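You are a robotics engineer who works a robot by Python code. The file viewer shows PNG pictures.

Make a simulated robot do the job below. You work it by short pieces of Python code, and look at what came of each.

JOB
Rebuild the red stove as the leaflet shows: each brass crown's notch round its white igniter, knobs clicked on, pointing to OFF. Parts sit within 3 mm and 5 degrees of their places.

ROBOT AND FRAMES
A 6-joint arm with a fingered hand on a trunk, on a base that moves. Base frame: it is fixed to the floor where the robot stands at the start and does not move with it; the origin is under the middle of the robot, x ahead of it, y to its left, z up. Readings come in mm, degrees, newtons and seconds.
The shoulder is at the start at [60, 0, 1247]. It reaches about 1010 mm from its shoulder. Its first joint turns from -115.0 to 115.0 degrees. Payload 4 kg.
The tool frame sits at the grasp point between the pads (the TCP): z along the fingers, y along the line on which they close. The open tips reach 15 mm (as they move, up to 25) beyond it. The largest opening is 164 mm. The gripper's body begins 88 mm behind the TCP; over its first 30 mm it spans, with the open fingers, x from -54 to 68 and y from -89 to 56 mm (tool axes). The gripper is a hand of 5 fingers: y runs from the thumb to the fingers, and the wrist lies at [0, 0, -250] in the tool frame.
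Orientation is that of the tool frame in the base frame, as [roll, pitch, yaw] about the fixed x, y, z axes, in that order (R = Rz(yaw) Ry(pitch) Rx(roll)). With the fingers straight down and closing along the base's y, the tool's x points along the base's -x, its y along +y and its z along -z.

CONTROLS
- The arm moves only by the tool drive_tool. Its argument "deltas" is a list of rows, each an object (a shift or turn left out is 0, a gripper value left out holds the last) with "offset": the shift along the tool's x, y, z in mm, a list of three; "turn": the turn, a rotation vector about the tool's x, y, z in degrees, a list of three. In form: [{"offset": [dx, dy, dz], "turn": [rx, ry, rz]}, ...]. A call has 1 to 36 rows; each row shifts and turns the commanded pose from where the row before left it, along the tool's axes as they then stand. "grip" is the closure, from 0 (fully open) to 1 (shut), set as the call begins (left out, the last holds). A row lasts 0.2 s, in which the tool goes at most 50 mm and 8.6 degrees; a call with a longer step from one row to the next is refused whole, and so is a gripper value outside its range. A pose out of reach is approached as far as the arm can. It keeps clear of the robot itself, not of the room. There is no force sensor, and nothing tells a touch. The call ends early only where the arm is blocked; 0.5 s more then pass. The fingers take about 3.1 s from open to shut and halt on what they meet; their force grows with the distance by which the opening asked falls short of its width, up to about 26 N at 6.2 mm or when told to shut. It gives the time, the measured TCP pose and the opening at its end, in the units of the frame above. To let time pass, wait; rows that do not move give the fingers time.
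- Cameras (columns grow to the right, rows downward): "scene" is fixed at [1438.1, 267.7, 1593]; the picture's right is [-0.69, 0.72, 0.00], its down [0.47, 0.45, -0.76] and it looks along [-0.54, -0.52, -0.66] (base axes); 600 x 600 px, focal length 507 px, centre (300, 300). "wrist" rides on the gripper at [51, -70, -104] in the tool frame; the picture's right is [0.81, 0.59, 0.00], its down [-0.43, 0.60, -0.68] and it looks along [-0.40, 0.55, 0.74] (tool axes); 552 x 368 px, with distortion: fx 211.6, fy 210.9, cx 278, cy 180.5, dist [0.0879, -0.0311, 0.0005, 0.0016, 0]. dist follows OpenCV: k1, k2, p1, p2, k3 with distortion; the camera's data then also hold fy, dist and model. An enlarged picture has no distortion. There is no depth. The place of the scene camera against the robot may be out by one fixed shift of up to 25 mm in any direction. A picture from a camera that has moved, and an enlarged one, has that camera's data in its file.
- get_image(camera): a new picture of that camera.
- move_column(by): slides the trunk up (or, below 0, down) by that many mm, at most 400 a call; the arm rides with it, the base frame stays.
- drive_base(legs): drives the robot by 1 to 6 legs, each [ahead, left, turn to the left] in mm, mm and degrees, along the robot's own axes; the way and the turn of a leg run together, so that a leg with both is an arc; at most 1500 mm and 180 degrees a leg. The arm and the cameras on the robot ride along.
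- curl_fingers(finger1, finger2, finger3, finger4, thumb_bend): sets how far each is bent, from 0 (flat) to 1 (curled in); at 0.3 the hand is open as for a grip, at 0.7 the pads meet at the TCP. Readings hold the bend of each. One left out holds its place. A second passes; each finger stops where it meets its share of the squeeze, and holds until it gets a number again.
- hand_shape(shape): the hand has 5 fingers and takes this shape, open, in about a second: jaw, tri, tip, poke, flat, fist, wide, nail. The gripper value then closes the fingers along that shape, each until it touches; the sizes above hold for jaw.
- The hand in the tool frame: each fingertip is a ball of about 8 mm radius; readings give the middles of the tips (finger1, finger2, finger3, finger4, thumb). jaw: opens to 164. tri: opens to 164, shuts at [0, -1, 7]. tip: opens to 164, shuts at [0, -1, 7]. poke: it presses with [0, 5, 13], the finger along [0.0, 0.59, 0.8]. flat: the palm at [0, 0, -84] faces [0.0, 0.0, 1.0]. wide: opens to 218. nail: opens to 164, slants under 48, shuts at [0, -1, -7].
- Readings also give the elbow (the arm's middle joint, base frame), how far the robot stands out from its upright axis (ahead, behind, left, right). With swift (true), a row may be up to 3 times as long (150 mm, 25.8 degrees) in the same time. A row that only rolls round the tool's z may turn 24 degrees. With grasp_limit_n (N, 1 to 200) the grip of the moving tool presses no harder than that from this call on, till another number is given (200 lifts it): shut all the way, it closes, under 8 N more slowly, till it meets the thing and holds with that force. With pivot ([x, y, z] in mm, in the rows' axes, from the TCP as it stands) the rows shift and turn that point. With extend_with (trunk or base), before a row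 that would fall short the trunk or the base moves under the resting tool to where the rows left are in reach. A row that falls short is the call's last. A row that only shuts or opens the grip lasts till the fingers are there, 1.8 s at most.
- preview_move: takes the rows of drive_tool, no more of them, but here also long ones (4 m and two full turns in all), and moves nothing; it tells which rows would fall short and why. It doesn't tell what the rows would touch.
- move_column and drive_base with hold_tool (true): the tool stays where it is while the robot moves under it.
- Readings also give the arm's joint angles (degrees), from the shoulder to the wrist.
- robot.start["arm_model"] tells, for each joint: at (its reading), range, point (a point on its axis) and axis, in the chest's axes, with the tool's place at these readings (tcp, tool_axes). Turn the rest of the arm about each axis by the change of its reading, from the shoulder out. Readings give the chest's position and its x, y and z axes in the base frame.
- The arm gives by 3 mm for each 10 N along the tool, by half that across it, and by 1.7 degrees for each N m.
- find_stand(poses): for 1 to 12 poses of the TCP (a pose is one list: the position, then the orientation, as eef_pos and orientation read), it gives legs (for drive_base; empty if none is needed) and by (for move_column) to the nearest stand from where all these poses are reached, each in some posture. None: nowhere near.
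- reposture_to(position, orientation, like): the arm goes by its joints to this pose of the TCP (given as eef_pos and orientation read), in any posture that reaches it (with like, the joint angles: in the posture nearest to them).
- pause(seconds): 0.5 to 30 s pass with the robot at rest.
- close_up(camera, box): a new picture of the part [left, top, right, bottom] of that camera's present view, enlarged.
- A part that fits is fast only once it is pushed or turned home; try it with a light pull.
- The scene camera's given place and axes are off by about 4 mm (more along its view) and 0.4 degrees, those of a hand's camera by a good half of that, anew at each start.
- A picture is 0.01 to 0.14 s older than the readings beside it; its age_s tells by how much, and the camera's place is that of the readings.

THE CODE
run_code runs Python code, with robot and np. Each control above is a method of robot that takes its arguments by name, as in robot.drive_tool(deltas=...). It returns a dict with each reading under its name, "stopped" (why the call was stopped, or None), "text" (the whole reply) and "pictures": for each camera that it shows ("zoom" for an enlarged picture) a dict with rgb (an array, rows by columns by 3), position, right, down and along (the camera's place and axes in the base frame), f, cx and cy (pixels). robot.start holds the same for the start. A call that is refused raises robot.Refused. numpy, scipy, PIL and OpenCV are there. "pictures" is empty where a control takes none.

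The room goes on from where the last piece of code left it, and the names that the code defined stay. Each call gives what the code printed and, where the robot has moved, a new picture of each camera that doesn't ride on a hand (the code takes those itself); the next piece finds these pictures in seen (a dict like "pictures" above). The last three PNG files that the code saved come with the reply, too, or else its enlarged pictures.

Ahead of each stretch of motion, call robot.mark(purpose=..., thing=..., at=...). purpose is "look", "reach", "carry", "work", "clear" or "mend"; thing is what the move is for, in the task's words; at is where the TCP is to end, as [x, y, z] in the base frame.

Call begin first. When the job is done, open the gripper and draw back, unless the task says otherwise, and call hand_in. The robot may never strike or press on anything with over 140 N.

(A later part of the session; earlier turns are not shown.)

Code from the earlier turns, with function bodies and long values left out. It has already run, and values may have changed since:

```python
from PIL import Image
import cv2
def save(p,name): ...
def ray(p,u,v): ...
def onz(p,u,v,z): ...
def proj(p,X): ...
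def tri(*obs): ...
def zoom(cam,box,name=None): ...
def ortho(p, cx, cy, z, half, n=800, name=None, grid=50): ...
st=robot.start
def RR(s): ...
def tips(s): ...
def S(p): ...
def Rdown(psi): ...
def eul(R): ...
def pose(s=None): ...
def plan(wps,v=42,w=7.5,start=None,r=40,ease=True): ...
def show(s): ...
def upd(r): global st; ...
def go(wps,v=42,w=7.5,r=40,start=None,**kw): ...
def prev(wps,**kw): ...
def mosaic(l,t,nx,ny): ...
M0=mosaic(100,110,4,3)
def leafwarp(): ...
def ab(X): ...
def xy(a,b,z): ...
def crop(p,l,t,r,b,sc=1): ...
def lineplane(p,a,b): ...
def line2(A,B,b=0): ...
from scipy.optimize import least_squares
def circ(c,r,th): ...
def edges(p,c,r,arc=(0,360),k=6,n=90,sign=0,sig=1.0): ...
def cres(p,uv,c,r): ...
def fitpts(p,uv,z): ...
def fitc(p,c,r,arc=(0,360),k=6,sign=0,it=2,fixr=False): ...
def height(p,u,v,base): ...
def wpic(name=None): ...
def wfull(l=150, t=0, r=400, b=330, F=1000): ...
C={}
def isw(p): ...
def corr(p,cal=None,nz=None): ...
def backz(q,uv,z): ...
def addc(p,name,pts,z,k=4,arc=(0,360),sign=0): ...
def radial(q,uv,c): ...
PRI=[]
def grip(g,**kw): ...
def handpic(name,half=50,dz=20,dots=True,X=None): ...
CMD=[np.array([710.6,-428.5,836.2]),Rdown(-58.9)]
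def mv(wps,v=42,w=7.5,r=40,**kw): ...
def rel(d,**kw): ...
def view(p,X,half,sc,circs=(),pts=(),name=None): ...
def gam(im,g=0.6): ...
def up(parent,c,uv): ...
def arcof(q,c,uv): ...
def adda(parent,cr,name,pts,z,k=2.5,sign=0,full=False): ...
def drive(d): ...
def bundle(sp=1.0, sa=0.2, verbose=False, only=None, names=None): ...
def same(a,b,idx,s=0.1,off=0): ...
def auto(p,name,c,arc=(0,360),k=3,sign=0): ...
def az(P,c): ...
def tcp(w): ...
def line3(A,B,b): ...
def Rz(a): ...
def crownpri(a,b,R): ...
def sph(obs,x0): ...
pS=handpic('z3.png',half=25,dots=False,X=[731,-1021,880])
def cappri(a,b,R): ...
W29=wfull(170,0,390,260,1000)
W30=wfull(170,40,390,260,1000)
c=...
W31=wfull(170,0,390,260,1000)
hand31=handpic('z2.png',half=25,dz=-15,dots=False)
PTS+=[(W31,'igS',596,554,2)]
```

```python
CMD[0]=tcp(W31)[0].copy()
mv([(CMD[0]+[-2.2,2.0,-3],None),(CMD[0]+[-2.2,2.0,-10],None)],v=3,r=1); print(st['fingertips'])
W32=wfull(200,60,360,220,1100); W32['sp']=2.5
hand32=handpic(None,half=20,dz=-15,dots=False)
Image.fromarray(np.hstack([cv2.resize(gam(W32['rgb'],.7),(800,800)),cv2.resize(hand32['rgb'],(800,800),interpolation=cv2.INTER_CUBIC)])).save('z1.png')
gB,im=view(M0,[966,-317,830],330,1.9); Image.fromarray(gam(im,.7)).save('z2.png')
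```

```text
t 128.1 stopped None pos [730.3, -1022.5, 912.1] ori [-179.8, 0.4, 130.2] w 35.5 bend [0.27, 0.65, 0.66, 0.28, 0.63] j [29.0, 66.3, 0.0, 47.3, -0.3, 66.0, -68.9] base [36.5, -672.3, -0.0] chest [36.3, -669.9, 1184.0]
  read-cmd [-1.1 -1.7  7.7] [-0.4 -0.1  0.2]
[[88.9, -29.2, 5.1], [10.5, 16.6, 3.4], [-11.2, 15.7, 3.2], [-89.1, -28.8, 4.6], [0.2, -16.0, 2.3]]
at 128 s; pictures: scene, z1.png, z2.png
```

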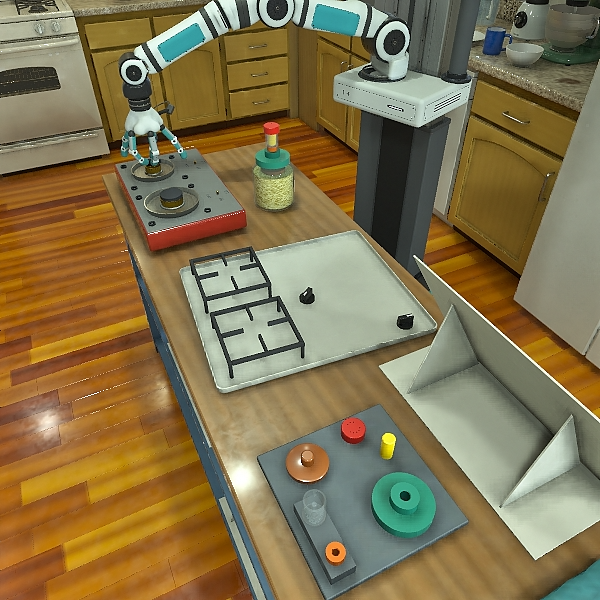

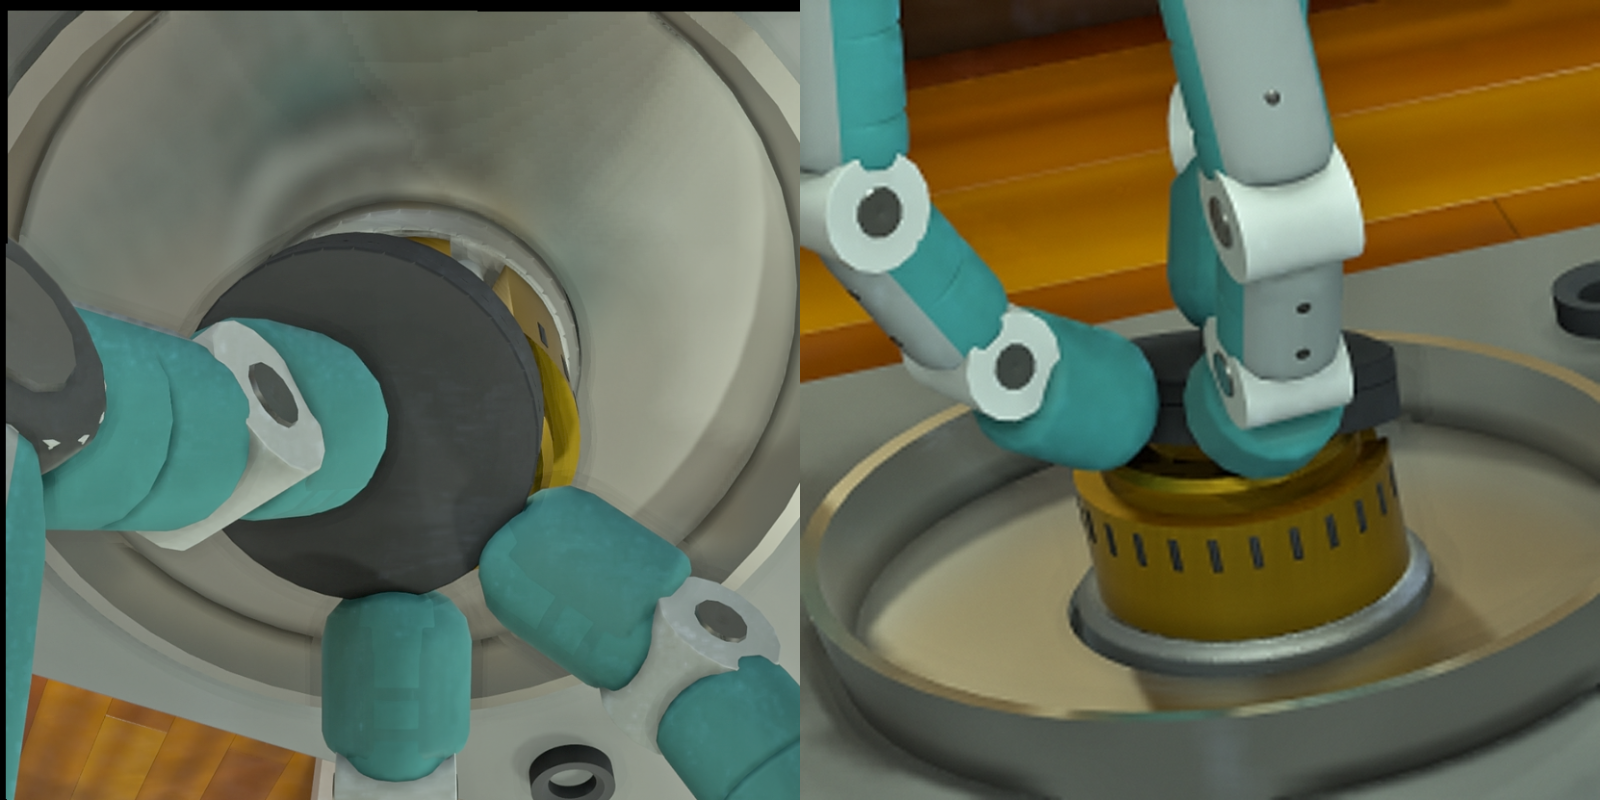

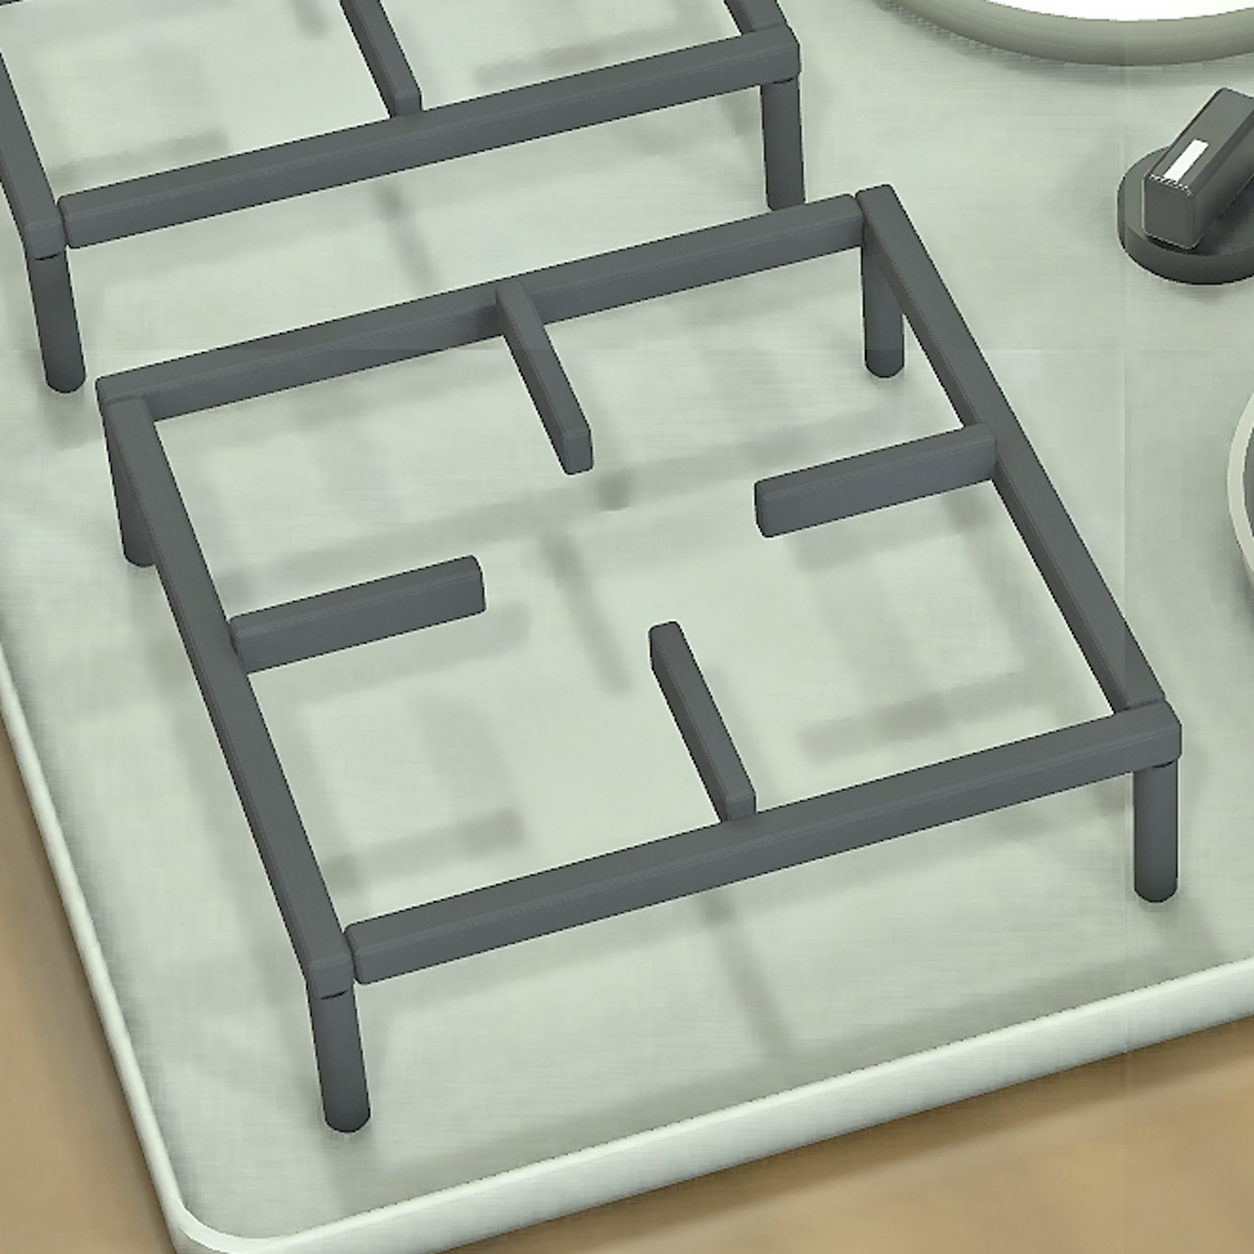

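```python
W32=wfull(190,50,370,230,1150); W32['sp']=2.5; Image.fromarray(gam(W32['rgb'],.6)).save('z1.png')
hand32=zoom('scene',[136,148,172,184]); Image.fromarray(gam(cv2.resize(hand32['rgb'],(1100,1100),interpolation=cv2.INTER_CUBIC),.7)).save('z2.png')
print(tips(st))
```

```text
[[  650.6  -973.5   906.5]
 [  736.2 -1003.8   908.6]
 [  749.5 -1020.9   908.9]
 [  765.8 -1109.2   908.2]
 [  718.  -1032.7   909.9]]
at 128 s; pictures: z1.png, z2.png
```

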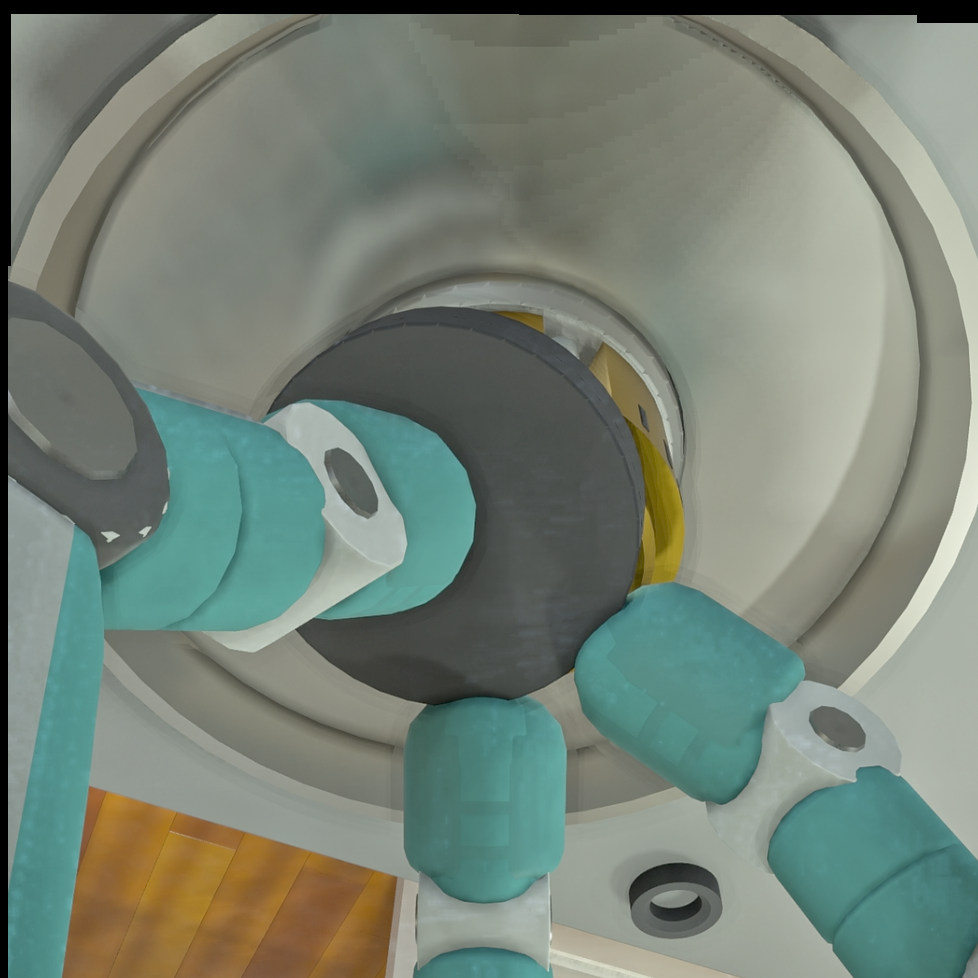

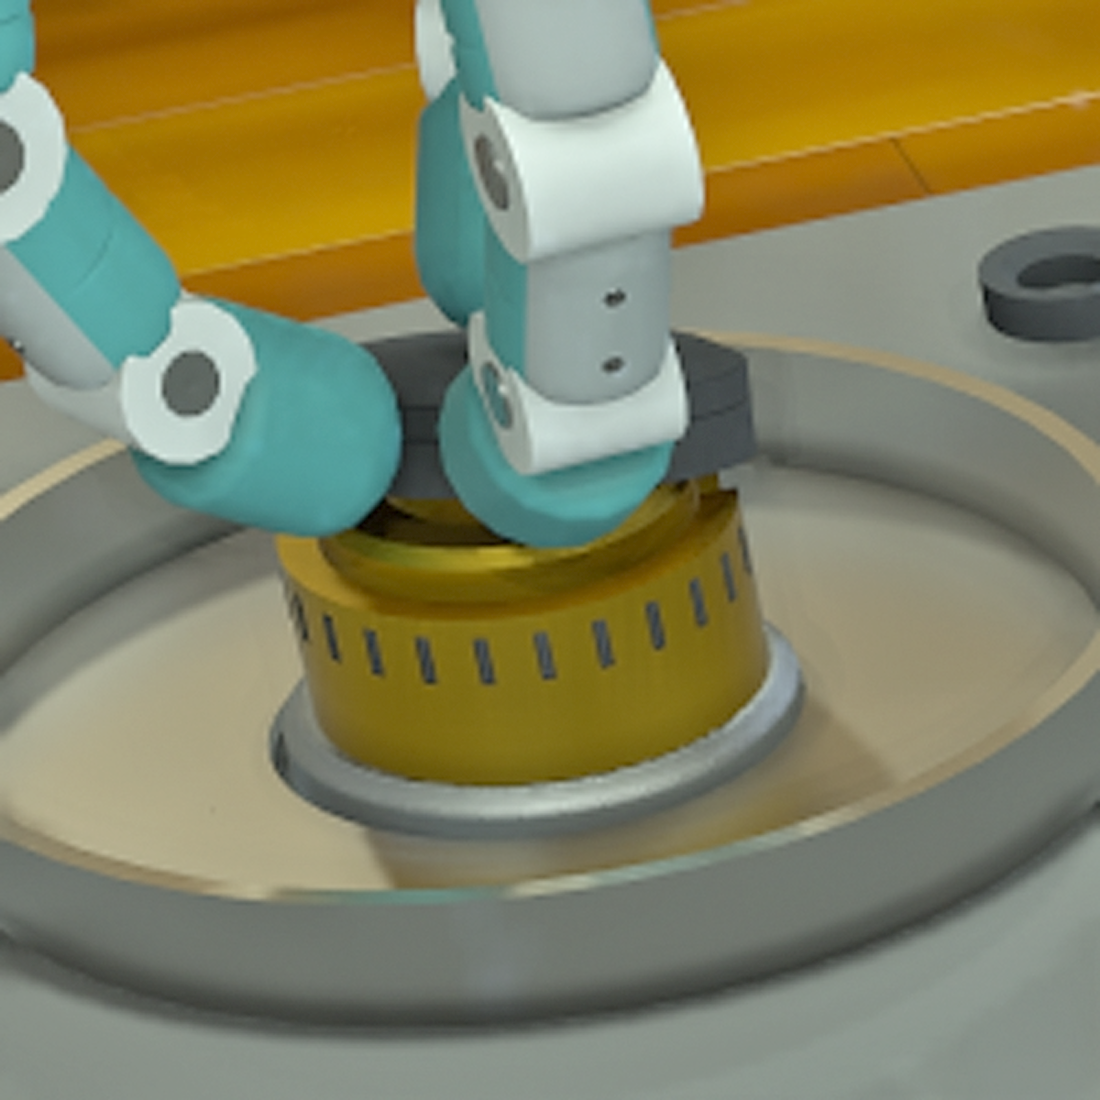

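```python
def fitdisc(obs,x0,R):
    def f(x):
        n=np.array([x[3],x[4],1.]);n/=np.linalg.norm(n);out=[]
        for p,uvs,dz in obs:
            c=x[:3]+dz*n
            for u,v in uvs:
                o,d=ray(corr(p),u,v);P=o+d*((c-o)@n)/(d@n);out.append((np.linalg.norm(P-c)-R)*abs(d@n)**.5)
        return out
    s=least_squares(f,x0);return s.x,np.abs(s.fun).max()
auto(W32,'discS',C['discS'],arc=(95,150),k=1) if False else None
k=600/1100
x,e=fitdisc([(W32,[(275,400),(330,350),(420,324),(520,340),(600,400),(640,500),(630,590),(575,668),(510,697),(420,703),(340,668),(295,622)],0),(hand32,np.array([(400,334),(465,330),(680,330),(745,358),(405,408),(440,406),(690,392)])*k,0),(hand32,np.array([(400,499),(450,499),(690,477),(750,452)])*k,-8.5)],[724,-1027,902,0,0],23)
print(x,e,np.degrees(np.arctan(np.hypot(x[3],x[4]))),np.degrees(np.arctan2(x[4],x[3])),az(x,C['crSon']))
```

```text
[  721.9 -1028.3   902.1    -0.2    -0.2] 1.0696142719705555 14.840369547828063 -139.1250022079847 (np.float64(-139.3), np.float64(11.3))
at 128 s; pictures: none, as the robot has not moved
```

```python
robot.mark(purpose='mend',thing='small burner cap',at=[731,-1021,930])
mv([(CMD[0]+[0,0,26],None)],v=26,grip=0.84); print(st['fingertips'])
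W33=wfull(190,50,370,230,1150); W33['sp']=2.5; Image.fromarray(gam(W33['rgb'],.6)).save('z1.png')
hand33=zoom('scene',[136,148,172,184]); Image.fromarray(gam(cv2.resize(hand33['rgb'],(1100,1100),interpolation=cv2.INTER_CUBIC),.7)).save('z2.png')
```

```text
t 129.5 stopped None pos [728.3, -1020.4, 930.7] ori [-179.9, 0.2, 130.1] w 25.5 bend [0.0, 0.64, 0.65, 0.0, 0.64] j [29.1, 63.5, 0.0, 49.6, 0.0, 66.6, -69.1] base [36.6, -672.3, -0.0] chest [37.9, -670.2, 1182.4]
  read-cmd [-3.1  0.4  0.3] [-0.2 -0.1  0.1]
[[111.2, -35.4, -9.1], [12.0, 16.5, 6.5], [-11.4, 16.0, 6.2], [-111.7, -36.1, -9.8], [-0.9, -19.6, 5.9]]
at 130 s; pictures: scene, z1.png, z2.png
```

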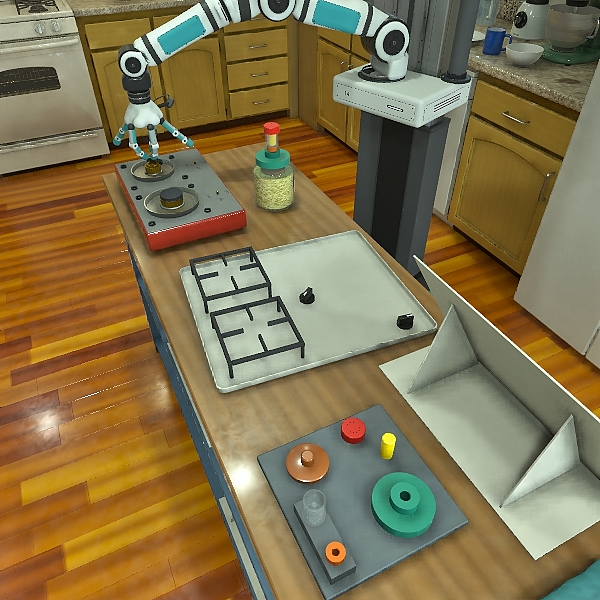

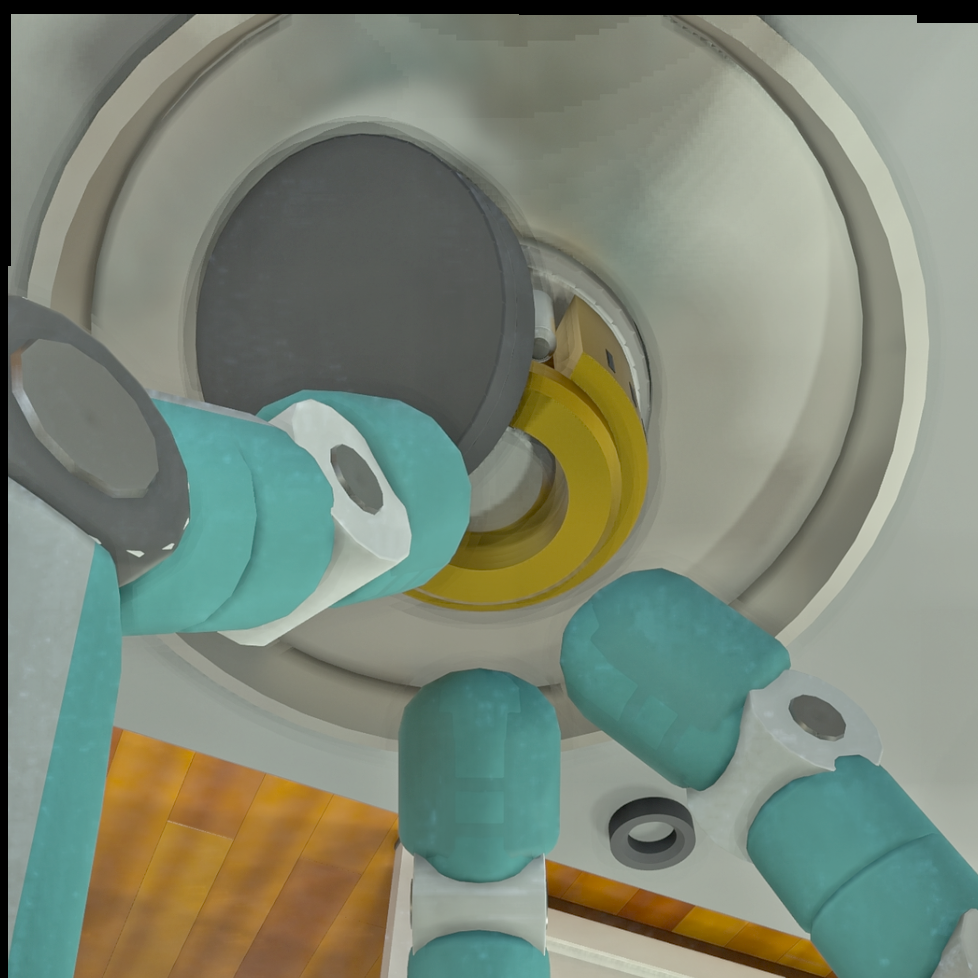

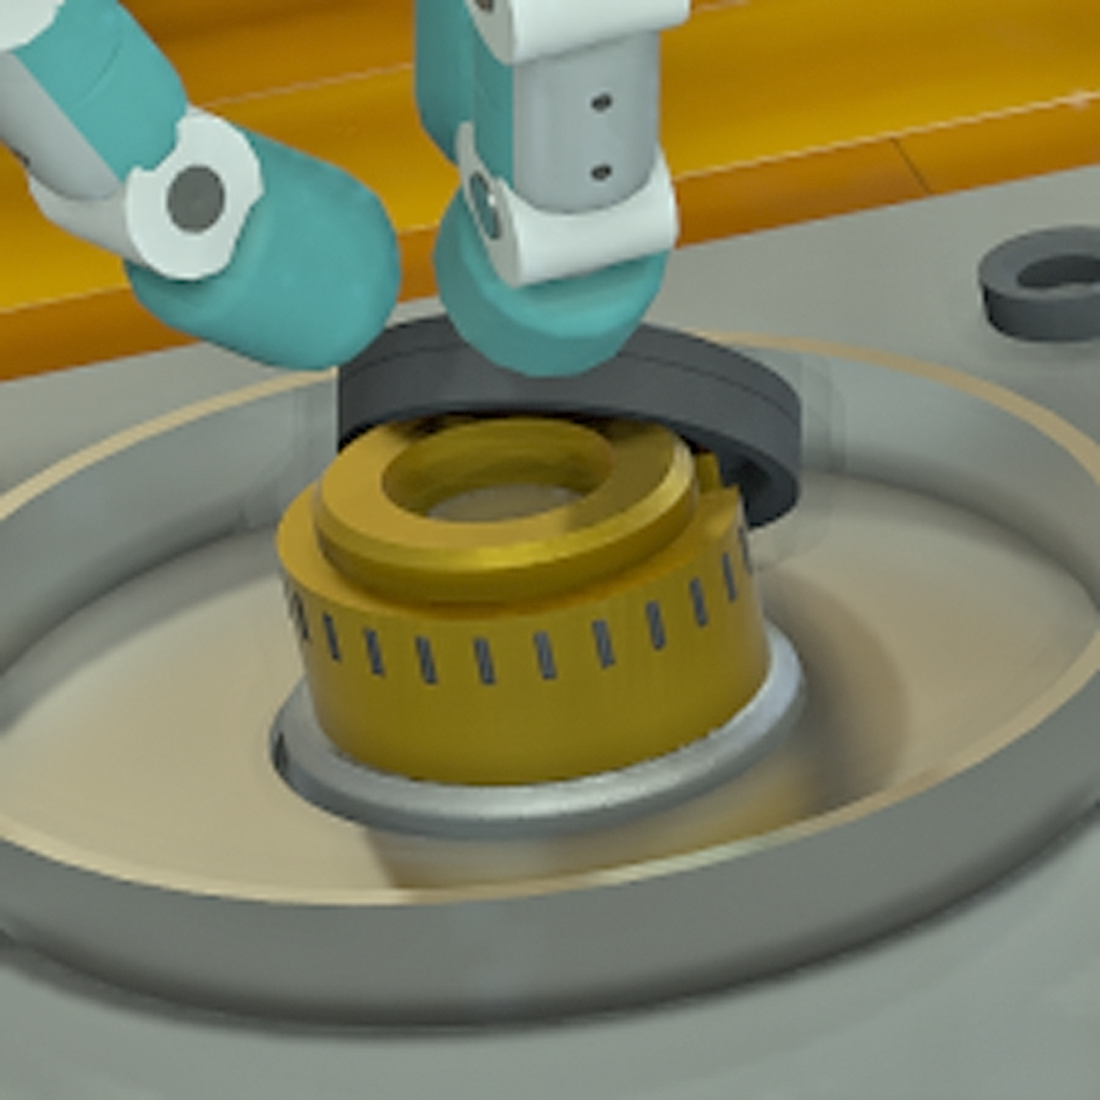

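```python
PTS+=[(W33,'igS',540,348,2)]
auto(W33,'crSon',C['crSon'],arc=(-30,130),k=25)
bundle(only=[W33],names=['crSonb']); print(tcp(W33)[0],CMD[0])
x,e=fitdisc([(W33,[(200,385),(197,320),(215,230),(270,165),(360,134),(430,150),(482,215),(503,300),(495,370),(462,440)],0),(W33,[(490,197),(525,255),(535,320),(522,400),(475,468)],-8.5),(hand33,np.array([(345,362),(385,330),(430,315),(650,324),(720,345),(780,380)])*k,0),(hand33,np.array([(342,447),(400,419),(500,409),(620,415),(740,446),(798,490)])*k,-8.5)],[708,-1040,890,-.6,-.5],23)
print(x,e,np.degrees(np.arctan(np.hypot(x[3],x[4]))),np.degrees(np.arctan2(x[4],x[3])),az(x,C['crSon']))
capX=x.copy()
n=np.array([x[3],x[4],1.]);n/=np.linalg.norm(n);h=np.cross([0,0,1],n);h/=np.linalg.norm(h);dn=np.cross(h,n); dn*=-np.sign(dn[2])
for nm,P in dict(toplow=x[:3]+23*dn,botlow=x[:3]+23*dn-8.5*n,tophigh=x[:3]-23*dn,bothigh=x[:3]-23*dn-8.5*n,mid=x[:3]-4.25*n).items(): print(nm,P,az(P,C['crSon']))
```

```text
crSon [  731.8 -1021.    896.2] 11.65 84 0.02
  crSon s 0.19;  crSonb s 0.35;  crSonb w 1.28;  crSon w 0.17;  igS w [-0.7  0.7];  igS s [-0.6 -0. ];  igS w [ 1.1 -0.7];  igS w [ 0.1 -0.3];  igS w [-0.6  0.1];  igS w [-0.6  0.8];
nz [-0.85  0.21 -0.36 -0.01  0.04  0.01]
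crSon [  730.53 -1020.82   896.29    11.65]
crSonb [  730.6  -1020.72   873.33    22.98]
igS [  712.86 -1014.72   886.43]
[  727.4 -1020.2   930.3] [  731.4 -1020.8   930.4]
[  709.4 -1040.7   891.4    -0.7    -0.6] 1.420165253087793 42.74649044581936 -136.1219040435911 (np.float64(-136.7), np.float64(29.0))
toplow [  697.3 -1052.4   875.8] (np.float64(-136.5), np.float64(45.9))
botlow [  701.4 -1048.4   869.5] (np.float64(-136.5), np.float64(40.1))
tophigh [  721.6 -1029.    907. ] (np.float64(-137.5), np.float64(12.1))
bothigh [  725.8 -1025.    900.8] (np.float64(-138.8), np.float64(6.3))
mid [  711.5 -1038.7   888.3] (np.float64(-136.8), np.float64(26.1))
at 130 s; pictures: none, as the robot has not moved
```

```python
CMD[0]=tcp(W33)[0].copy()
lean=223.5; U=np.array([np.cos(np.radians(lean)),np.sin(np.radians(lean)),0]); V=np.array([-U[1],U[0],0])
mid=capX[:3]-4.25*n
tg=mid-10.7*U+[0,0,6]; print(tg)
robot.mark(purpose='mend',thing='small burner cap',at=tg.tolist())
upd(robot.curl_fingers(finger1=0.555,finger4=0.555,finger2=0,finger3=0,thumb_bend=0)); print(st['fingertips'])
mv([(tg+[0,0,20],Rdown(lean-270)),(tg+[0,0,8],None)],v=8,r=3)
W34=wfull(170,30,390,250,1000); W34['sp']=2.5; Image.fromarray(gam(W34['rgb'],.6)).save('z1.png')
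hand34=zoom('scene',[130,142,180,192]); Image.fromarray(gam(cv2.resize(hand34['rgb'],(1100,1100),interpolation=cv2.INTER_CUBIC),.7)).save('z2.png')
print(st['fingertips'])
```

```text
[  719.3 -1031.3   894.3]
t 131.6 stopped None pos [728.4, -1020.0, 931.2] ori [-179.9, 0.2, 130.1] w 81.0 bend [0.32, 0.45, 0.45, 0.32, 0.34] j [29.1, 63.6, 0.0, 49.4, 0.0, 66.7, -69.1] base [36.6, -672.3, -0.0] chest [37.9, -670.3, 1182.4]
[[80.3, -26.0, 9.4], [32.3, 44.8, 12.9], [-32.7, 46.9, 12.9], [-79.7, -26.7, 8.4], [-0.1, -79.9, 9.1]]
t 133.3 stopped None pos [722.6, -1032.5, 902.8] ori [-179.9, -0.2, 133.6] w 103.4 bend [0.44, 0.29, 0.29, 0.46, 0.07] j [30.1, 66.1, 0.0, 48.8, 0.0, 65.0, -73.7] base [36.6, -672.3, -0.0] chest [37.9, -670.3, 1182.4]
  read-cmd [ 3.3 -1.2  0.5] [0.1 0.2 0.1]
[[53.9, -18.0, 14.4], [54.0, 73.7, 5.2], [-54.5, 74.8, 5.4], [-52.7, -17.0, 12.8], [-0.4, -118.6, -13.2]]
at 133 s; pictures: scene, z1.png, z2.png
```

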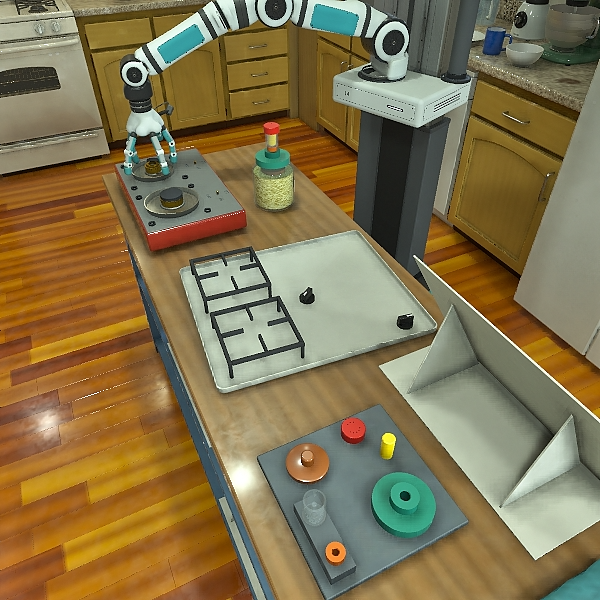

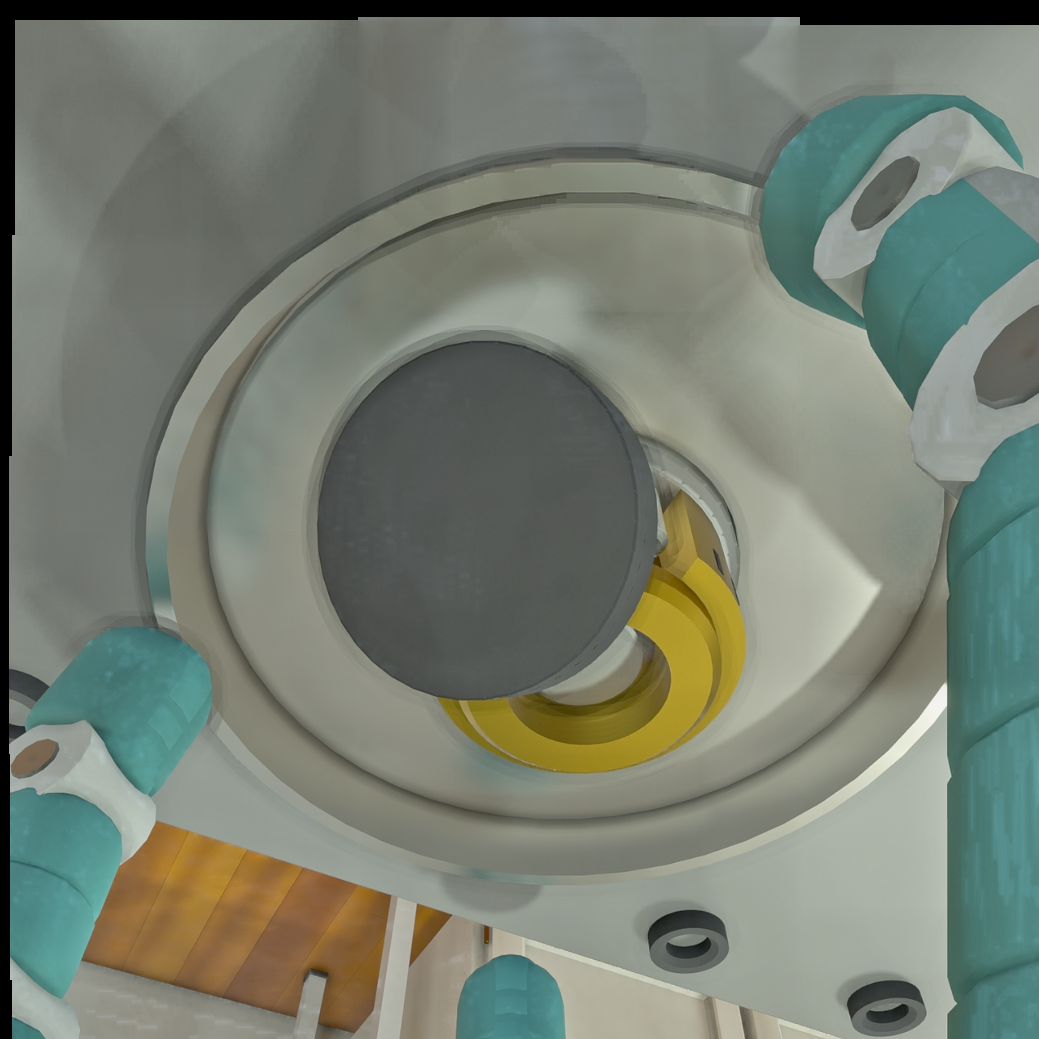

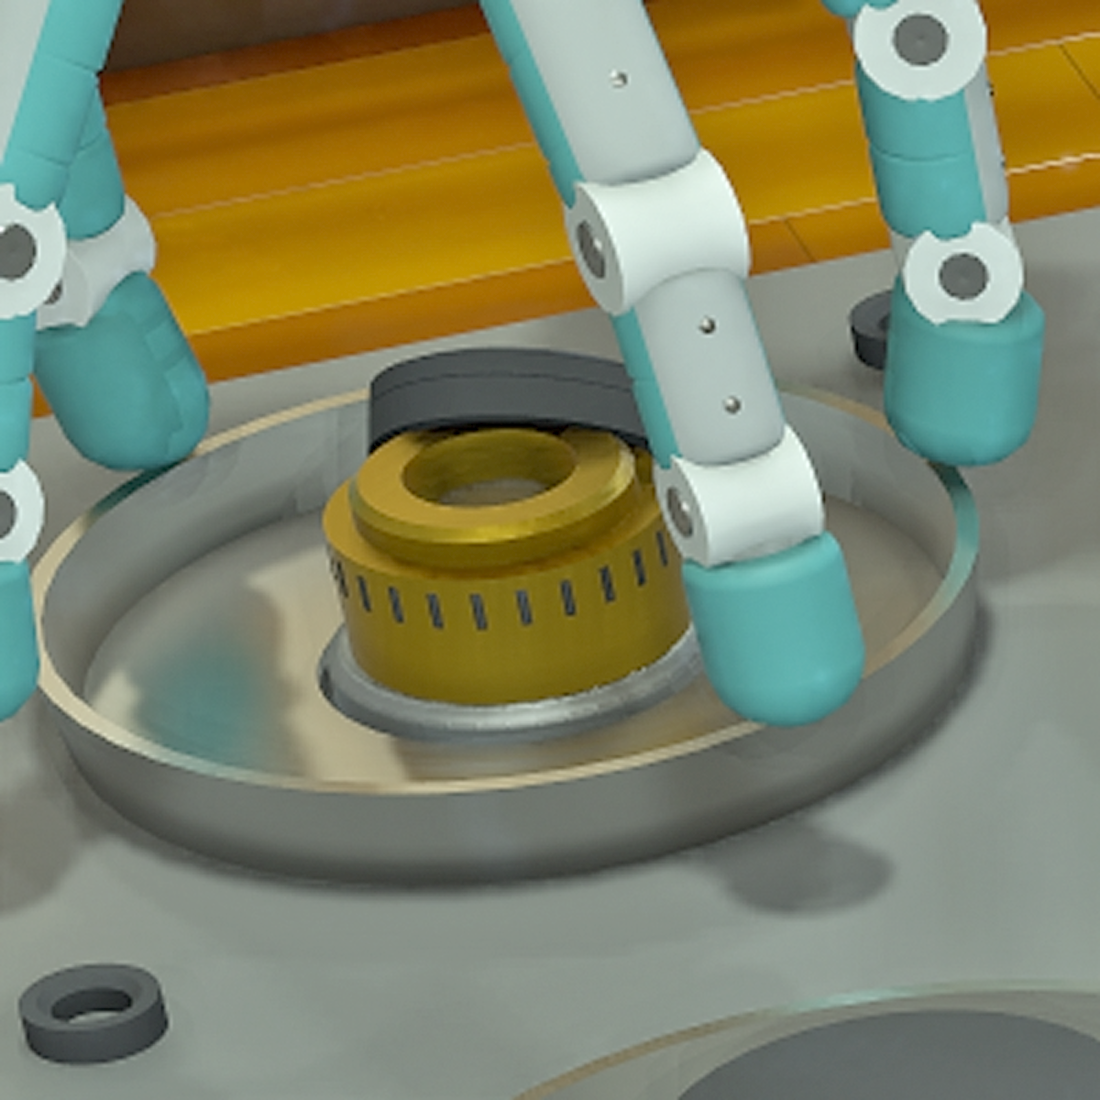

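```python
rel([0,0,7],v=7)
upd(robot.curl_fingers(finger1=0.56,finger4=0.56,finger2=0.05,finger3=0.05)); print(st['fingertips'])
W35=wfull(170,30,390,250,1000); W35['sp']=2.5; Image.fromarray(gam(W35['rgb'],.6)).save('z1.png')
r=robot.get_image(camera='wrist'); print({k:v for k,v in r.items() if k not in('pictures',)})
```

```text
t 134.0 stopped None pos [721.9, -1030.8, 911.8] ori [-179.9, -0.1, 133.6] w 102.7 bend [0.45, 0.18, 0.18, 0.48, 0.0] j [30.1, 65.5, 0.0, 49.1, 0.0, 65.4, -73.6] base [36.6, -672.3, -0.0] chest [37.9, -670.3, 1182.4]
  read-cmd [2.6 0.5 2.5] [0.  0.1 0.1]
t 135.3 stopped None pos [721.9, -1030.7, 911.6] ori [-179.9, -0.2, 133.6] w 101.2 bend [0.49, 0.06, 0.08, 0.54, 0.0] j [30.1, 65.5, 0.0, 49.0, 0.0, 65.4, -73.6] base [36.6, -672.3, -0.0] chest [37.9, -670.3, 1182.4]
[[45.7, -14.8, 11.6], [69.1, 93.9, -9.7], [-68.1, 94.3, -9.3], [-38.7, -12.3, 7.9], [0.6, -117.8, -13.1]]
{'stopped': None, 'text': 'taken', 'taken': ''}
at 135 s; pictures: scene, z1.png
```

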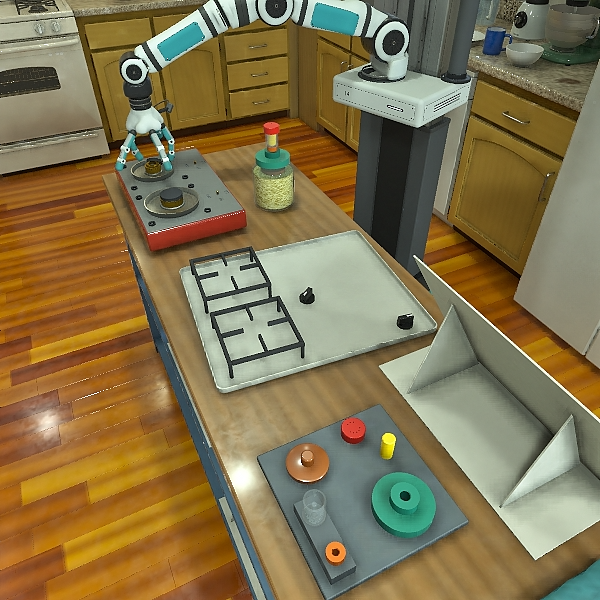

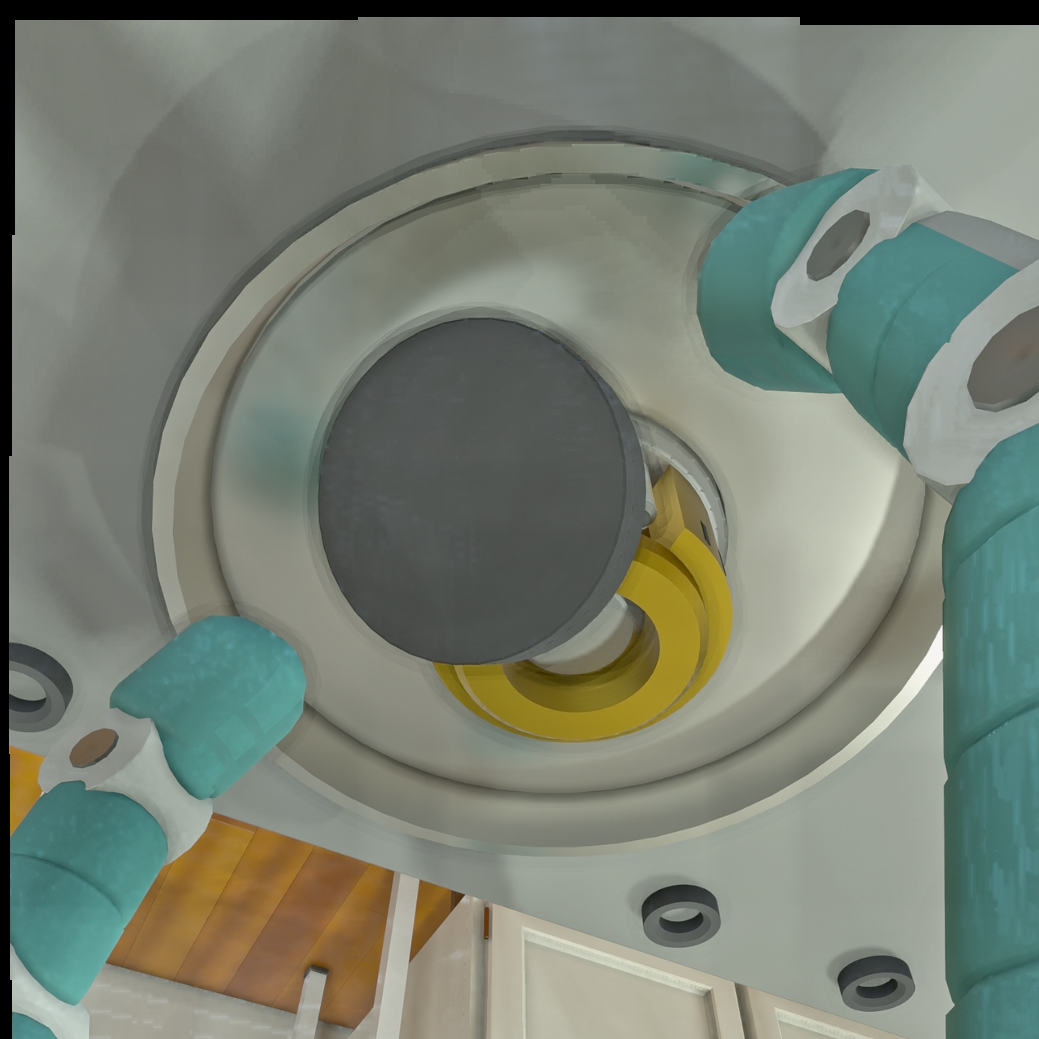

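```python
upd(robot.pause(seconds=1.0)); print(st['fingertips'])
W35=wfull(170,30,390,250,1000); W35['sp']=2.5; Image.fromarray(gam(W35['rgb'],.6)).save('z1.png')
hand35=zoom('scene',[130,142,180,192]); Image.fromarray(gam(cv2.resize(hand35['rgb'],(1100,1100),interpolation=cv2.INTER_CUBIC),.7)).save('z2.png')
```

```text
t 136.3 stopped None pos [721.9, -1030.7, 911.6] ori [-179.9, -0.2, 133.6] w 100.1 bend [0.54, 0.06, 0.08, 0.56, 0.0] j [30.1, 65.5, 0.0, 49.0, 0.0, 65.4, -73.6] base [36.6, -672.3, -0.0] chest [37.9, -670.3, 1182.4]
[[39.3, -11.7, 9.1], [69.1, 93.9, -9.7], [-68.1, 94.3, -9.3], [-35.4, -10.8, 5.9], [0.6, -117.8, -13.1]]
at 136 s; pictures: scene, z1.png, z2.png
```

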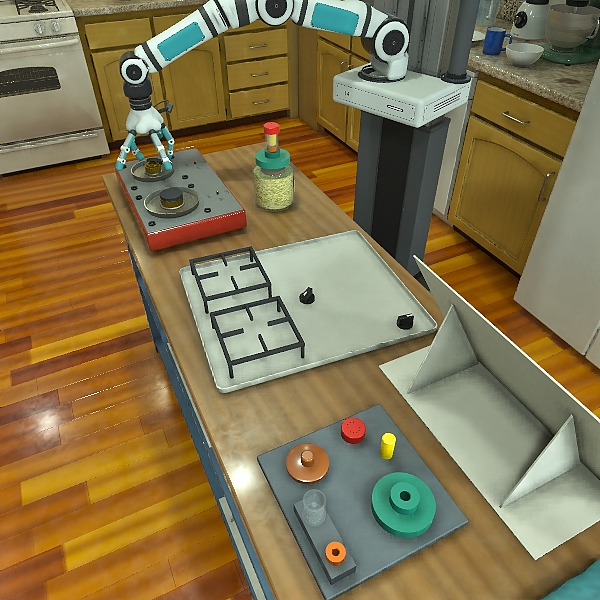

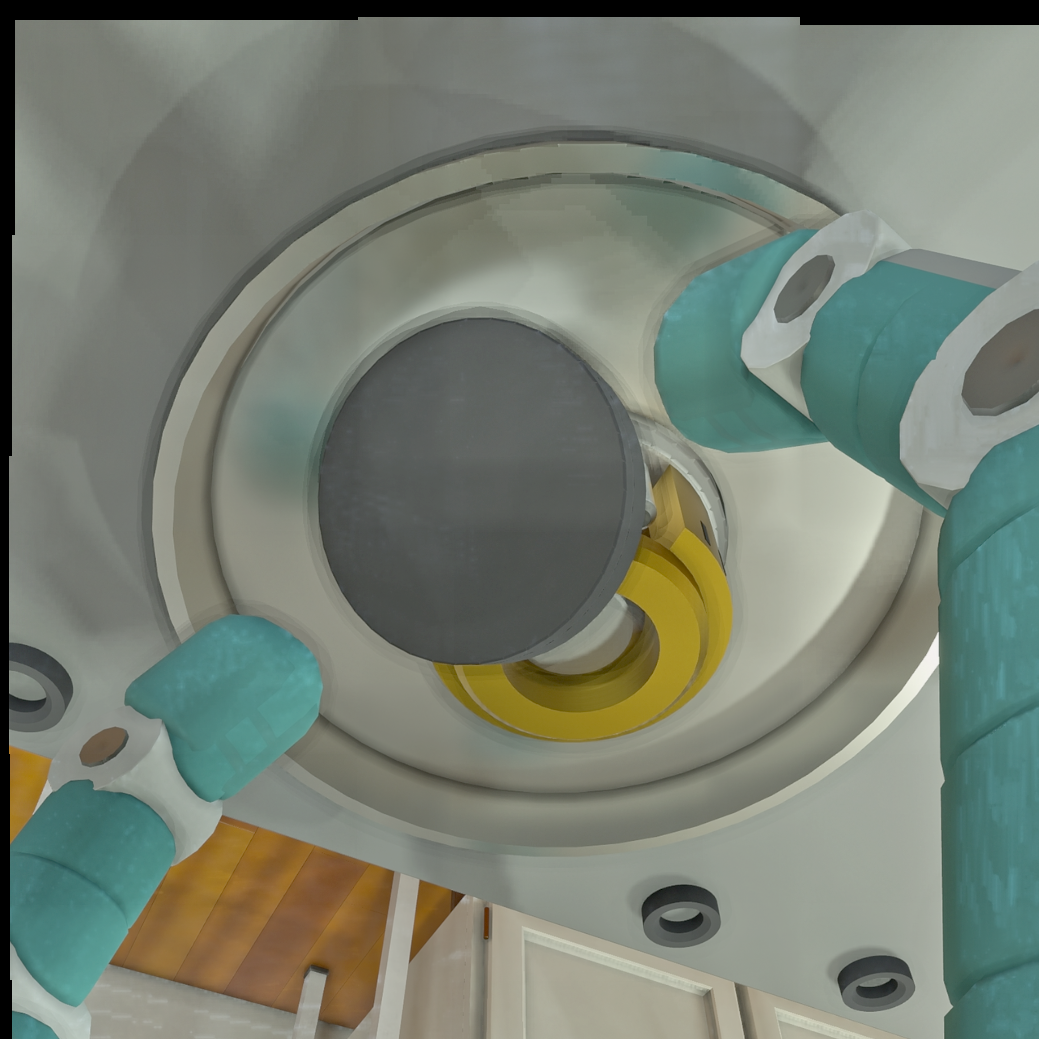

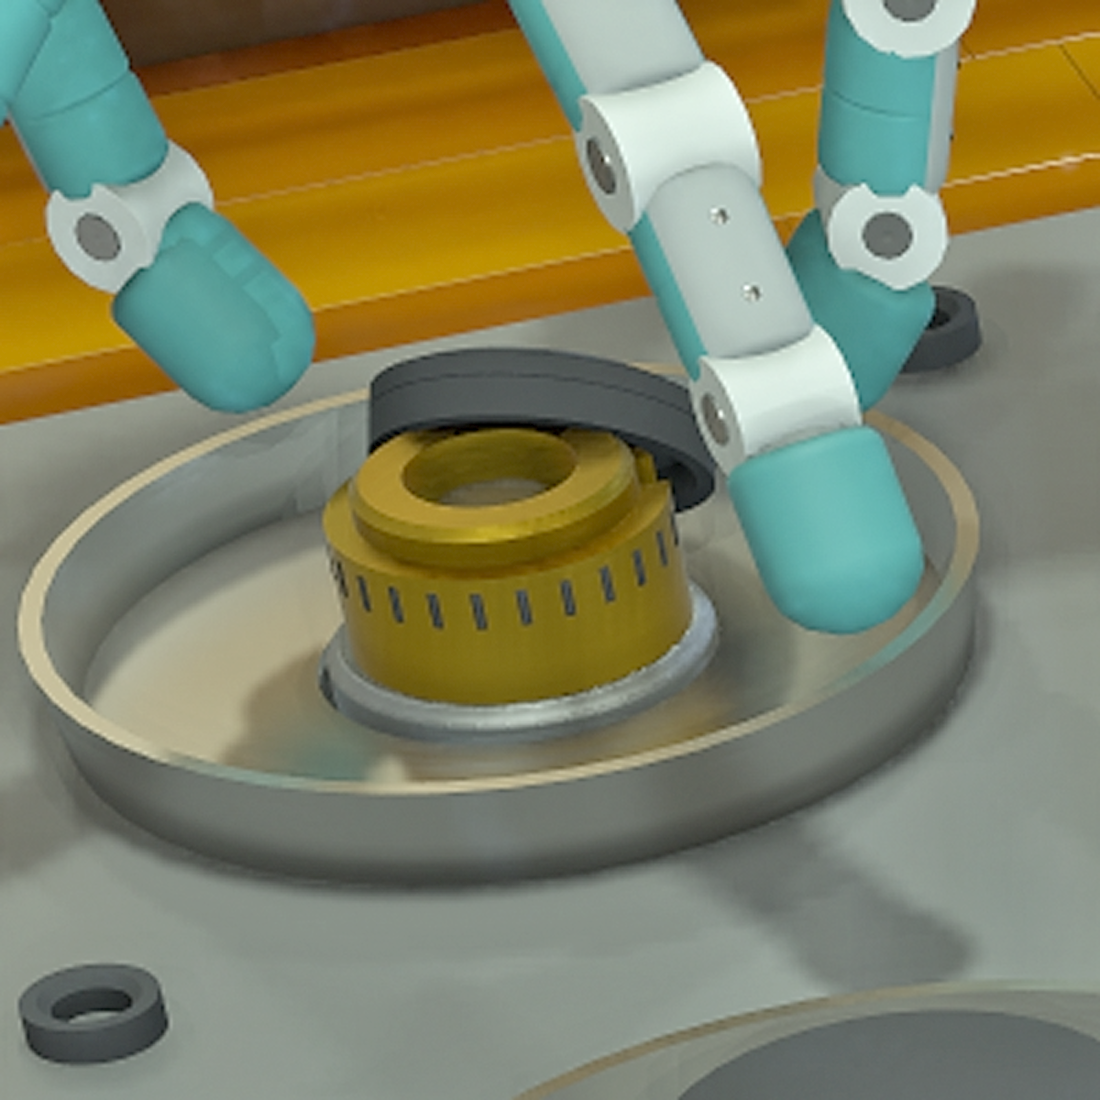

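```python
adda(W35,None,'crSon',[(505,665),(540,695),(580,700),(630,683),(658,640),(648,608)],896.3,k=25) if False else None
auto(W35,'crSon',C['crSon'],arc=(-30,110),k=28)
PTS+=[(W35,'igS',645,514,3)]
bundle(only=[W35],names=['crSonb']); print(tcp(W35)[0],CMD[0])
k=600/1100
x,e=fitdisc([(W33,[(200,385),(197,320),(215,230),(270,165),(360,134),(430,150),(482,215),(503,300),(495,370),(462,440)],0),(W33,[(490,197),(525,255),(535,320),(522,400),(475,468)],-8.5),
 (W35,[(319,490),(340,405),(400,340),(480,318),(550,337),(605,400),(626,485),(607,570),(470,664),(390,640),(335,570)],0),(W35,[(630,410),(645,490),(630,560),(590,617)],-8.5),
 (hand35,np.array([(372,388),(410,360),(490,348),(580,356),(660,378)])*k,0),(hand35,np.array([(372,452),(420,430),(480,425),(580,432),(660,455),(712,492)])*k,-8.5)],capX,23)
print(x,e,np.degrees(np.arctan(np.hypot(x[3],x[4]))),np.degrees(np.arctan2(x[4],x[3])),az(x,C['crSon']))
capX=x; n=np.array([x[3],x[4],1.]);n/=np.linalg.norm(n); mid=x[:3]-4.25*n; print('mid',mid)
tp,Rt=tcp(W35); f4=tp+Rt@np.array(st['fingertips'][3])
b,e=sph([(W35,[(215,619),(250,615),(290,630),(315,660),(322,695)]),(hand35,np.array([(205,403),(240,412),(280,400),(308,372),(315,340),(305,305)])*k)],np.r_[f4,10])
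print(b,e,f4,Rt.T@(b[:3]-tp))
```

```text
crSon [  732.5 -1020.    896.3] 11.65 90 0.02
  crSon s 0.2;  crSonb s 0.35;  crSonb w 1.28;  crSon w 0.16;  crSon w 0.14;  igS w [-0.6  0.6];  igS s [-0.5  0. ];  igS w [ 1.2 -0.8];  igS w [ 0.1 -0.5];  igS w [-0.5 -0. ];  igS w [-0.4  0.7];  igS w [-3.8  3.8];
nz [-0.94 -0.49 -0.81 -0.03  0.07  0.01]
crSon [  730.53 -1020.83   896.29    11.65]
crSonb [  730.6  -1020.72   873.33    22.98]
igS [  712.85 -1014.71   886.42]
[  720.8 -1031.2   910.7] [  719.3 -1031.3   909.3]
[  709.6 -1040.6   890.9    -0.7    -0.7] 1.9138887005130458 43.70020594328859 -136.94734167985575 (np.float64(-136.6), np.float64(28.8))
mid [  711.7 -1038.6   887.8]
[  737.9 -1067.9   903.2    10.4] 0.3360306372933515 [  737.4 -1064.3   904.7] [-38.4 -12.9   7.4]
at 136 s; pictures: none, as the robot has not moved
```

```python
CMD[0]=tcp(W35)[0].copy()
tg=mid-11.2*U+[0,0,7]
mv([(tg,None)],v=4); print(st['fingertips'])
W36=wfull(170,30,390,250,1000); W36['sp']=2.5
auto(W36,'crSon',C['crSon'],arc=(-30,110),k=28); bundle(only=[W36],names=['crSonb']); print(tcp(W36)[0],CMD[0])
Image.fromarray(gam(W36['rgb'],.6)).save('z1.png')
hand36=zoom('scene',[130,142,180,192]); Image.fromarray(gam(cv2.resize(hand36['rgb'],(1100,1100),interpolation=cv2.INTER_CUBIC),.7)).save('z2.png')
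```

```text
t 137.7 stopped None pos [722.5, -1031.6, 894.9] ori [-179.9, -0.2, 133.6] w 99.4 bend [0.56, 0.06, 0.08, 0.56, 0.0] j [30.1, 67.0, 0.0, 48.6, 0.0, 64.4, -73.7] base [36.6, -672.3, -0.0] chest [37.9, -670.3, 1182.4]
  read-cmd [ 2.6 -0.7  0.1] [0.1 0.2 0.1]
[[35.2, -10.9, 7.3], [69.1, 93.9, -9.7], [-68.1, 94.3, -9.3], [-35.4, -10.8, 5.9], [0.6, -117.8, -13.1]]
crSon [  730.7 -1022.6   896.3] 11.65 90 0.03
  crSon s 0.2;  crSonb s 0.35;  crSonb w 1.28;  crSon w 0.16;  crSon w 0.14;  crSon w 0.16;
nz [ 0.07  1.74 -0.16  0.03  0.01  0.02]
crSon [  730.53 -1020.83   896.29    11.66]
crSonb [  730.6  -1020.72   873.33    22.98]
[  722.5 -1029.8   894.7] [  719.9 -1030.9   894.8]
at 138 s; pictures: scene, z1.png, z2.png
```

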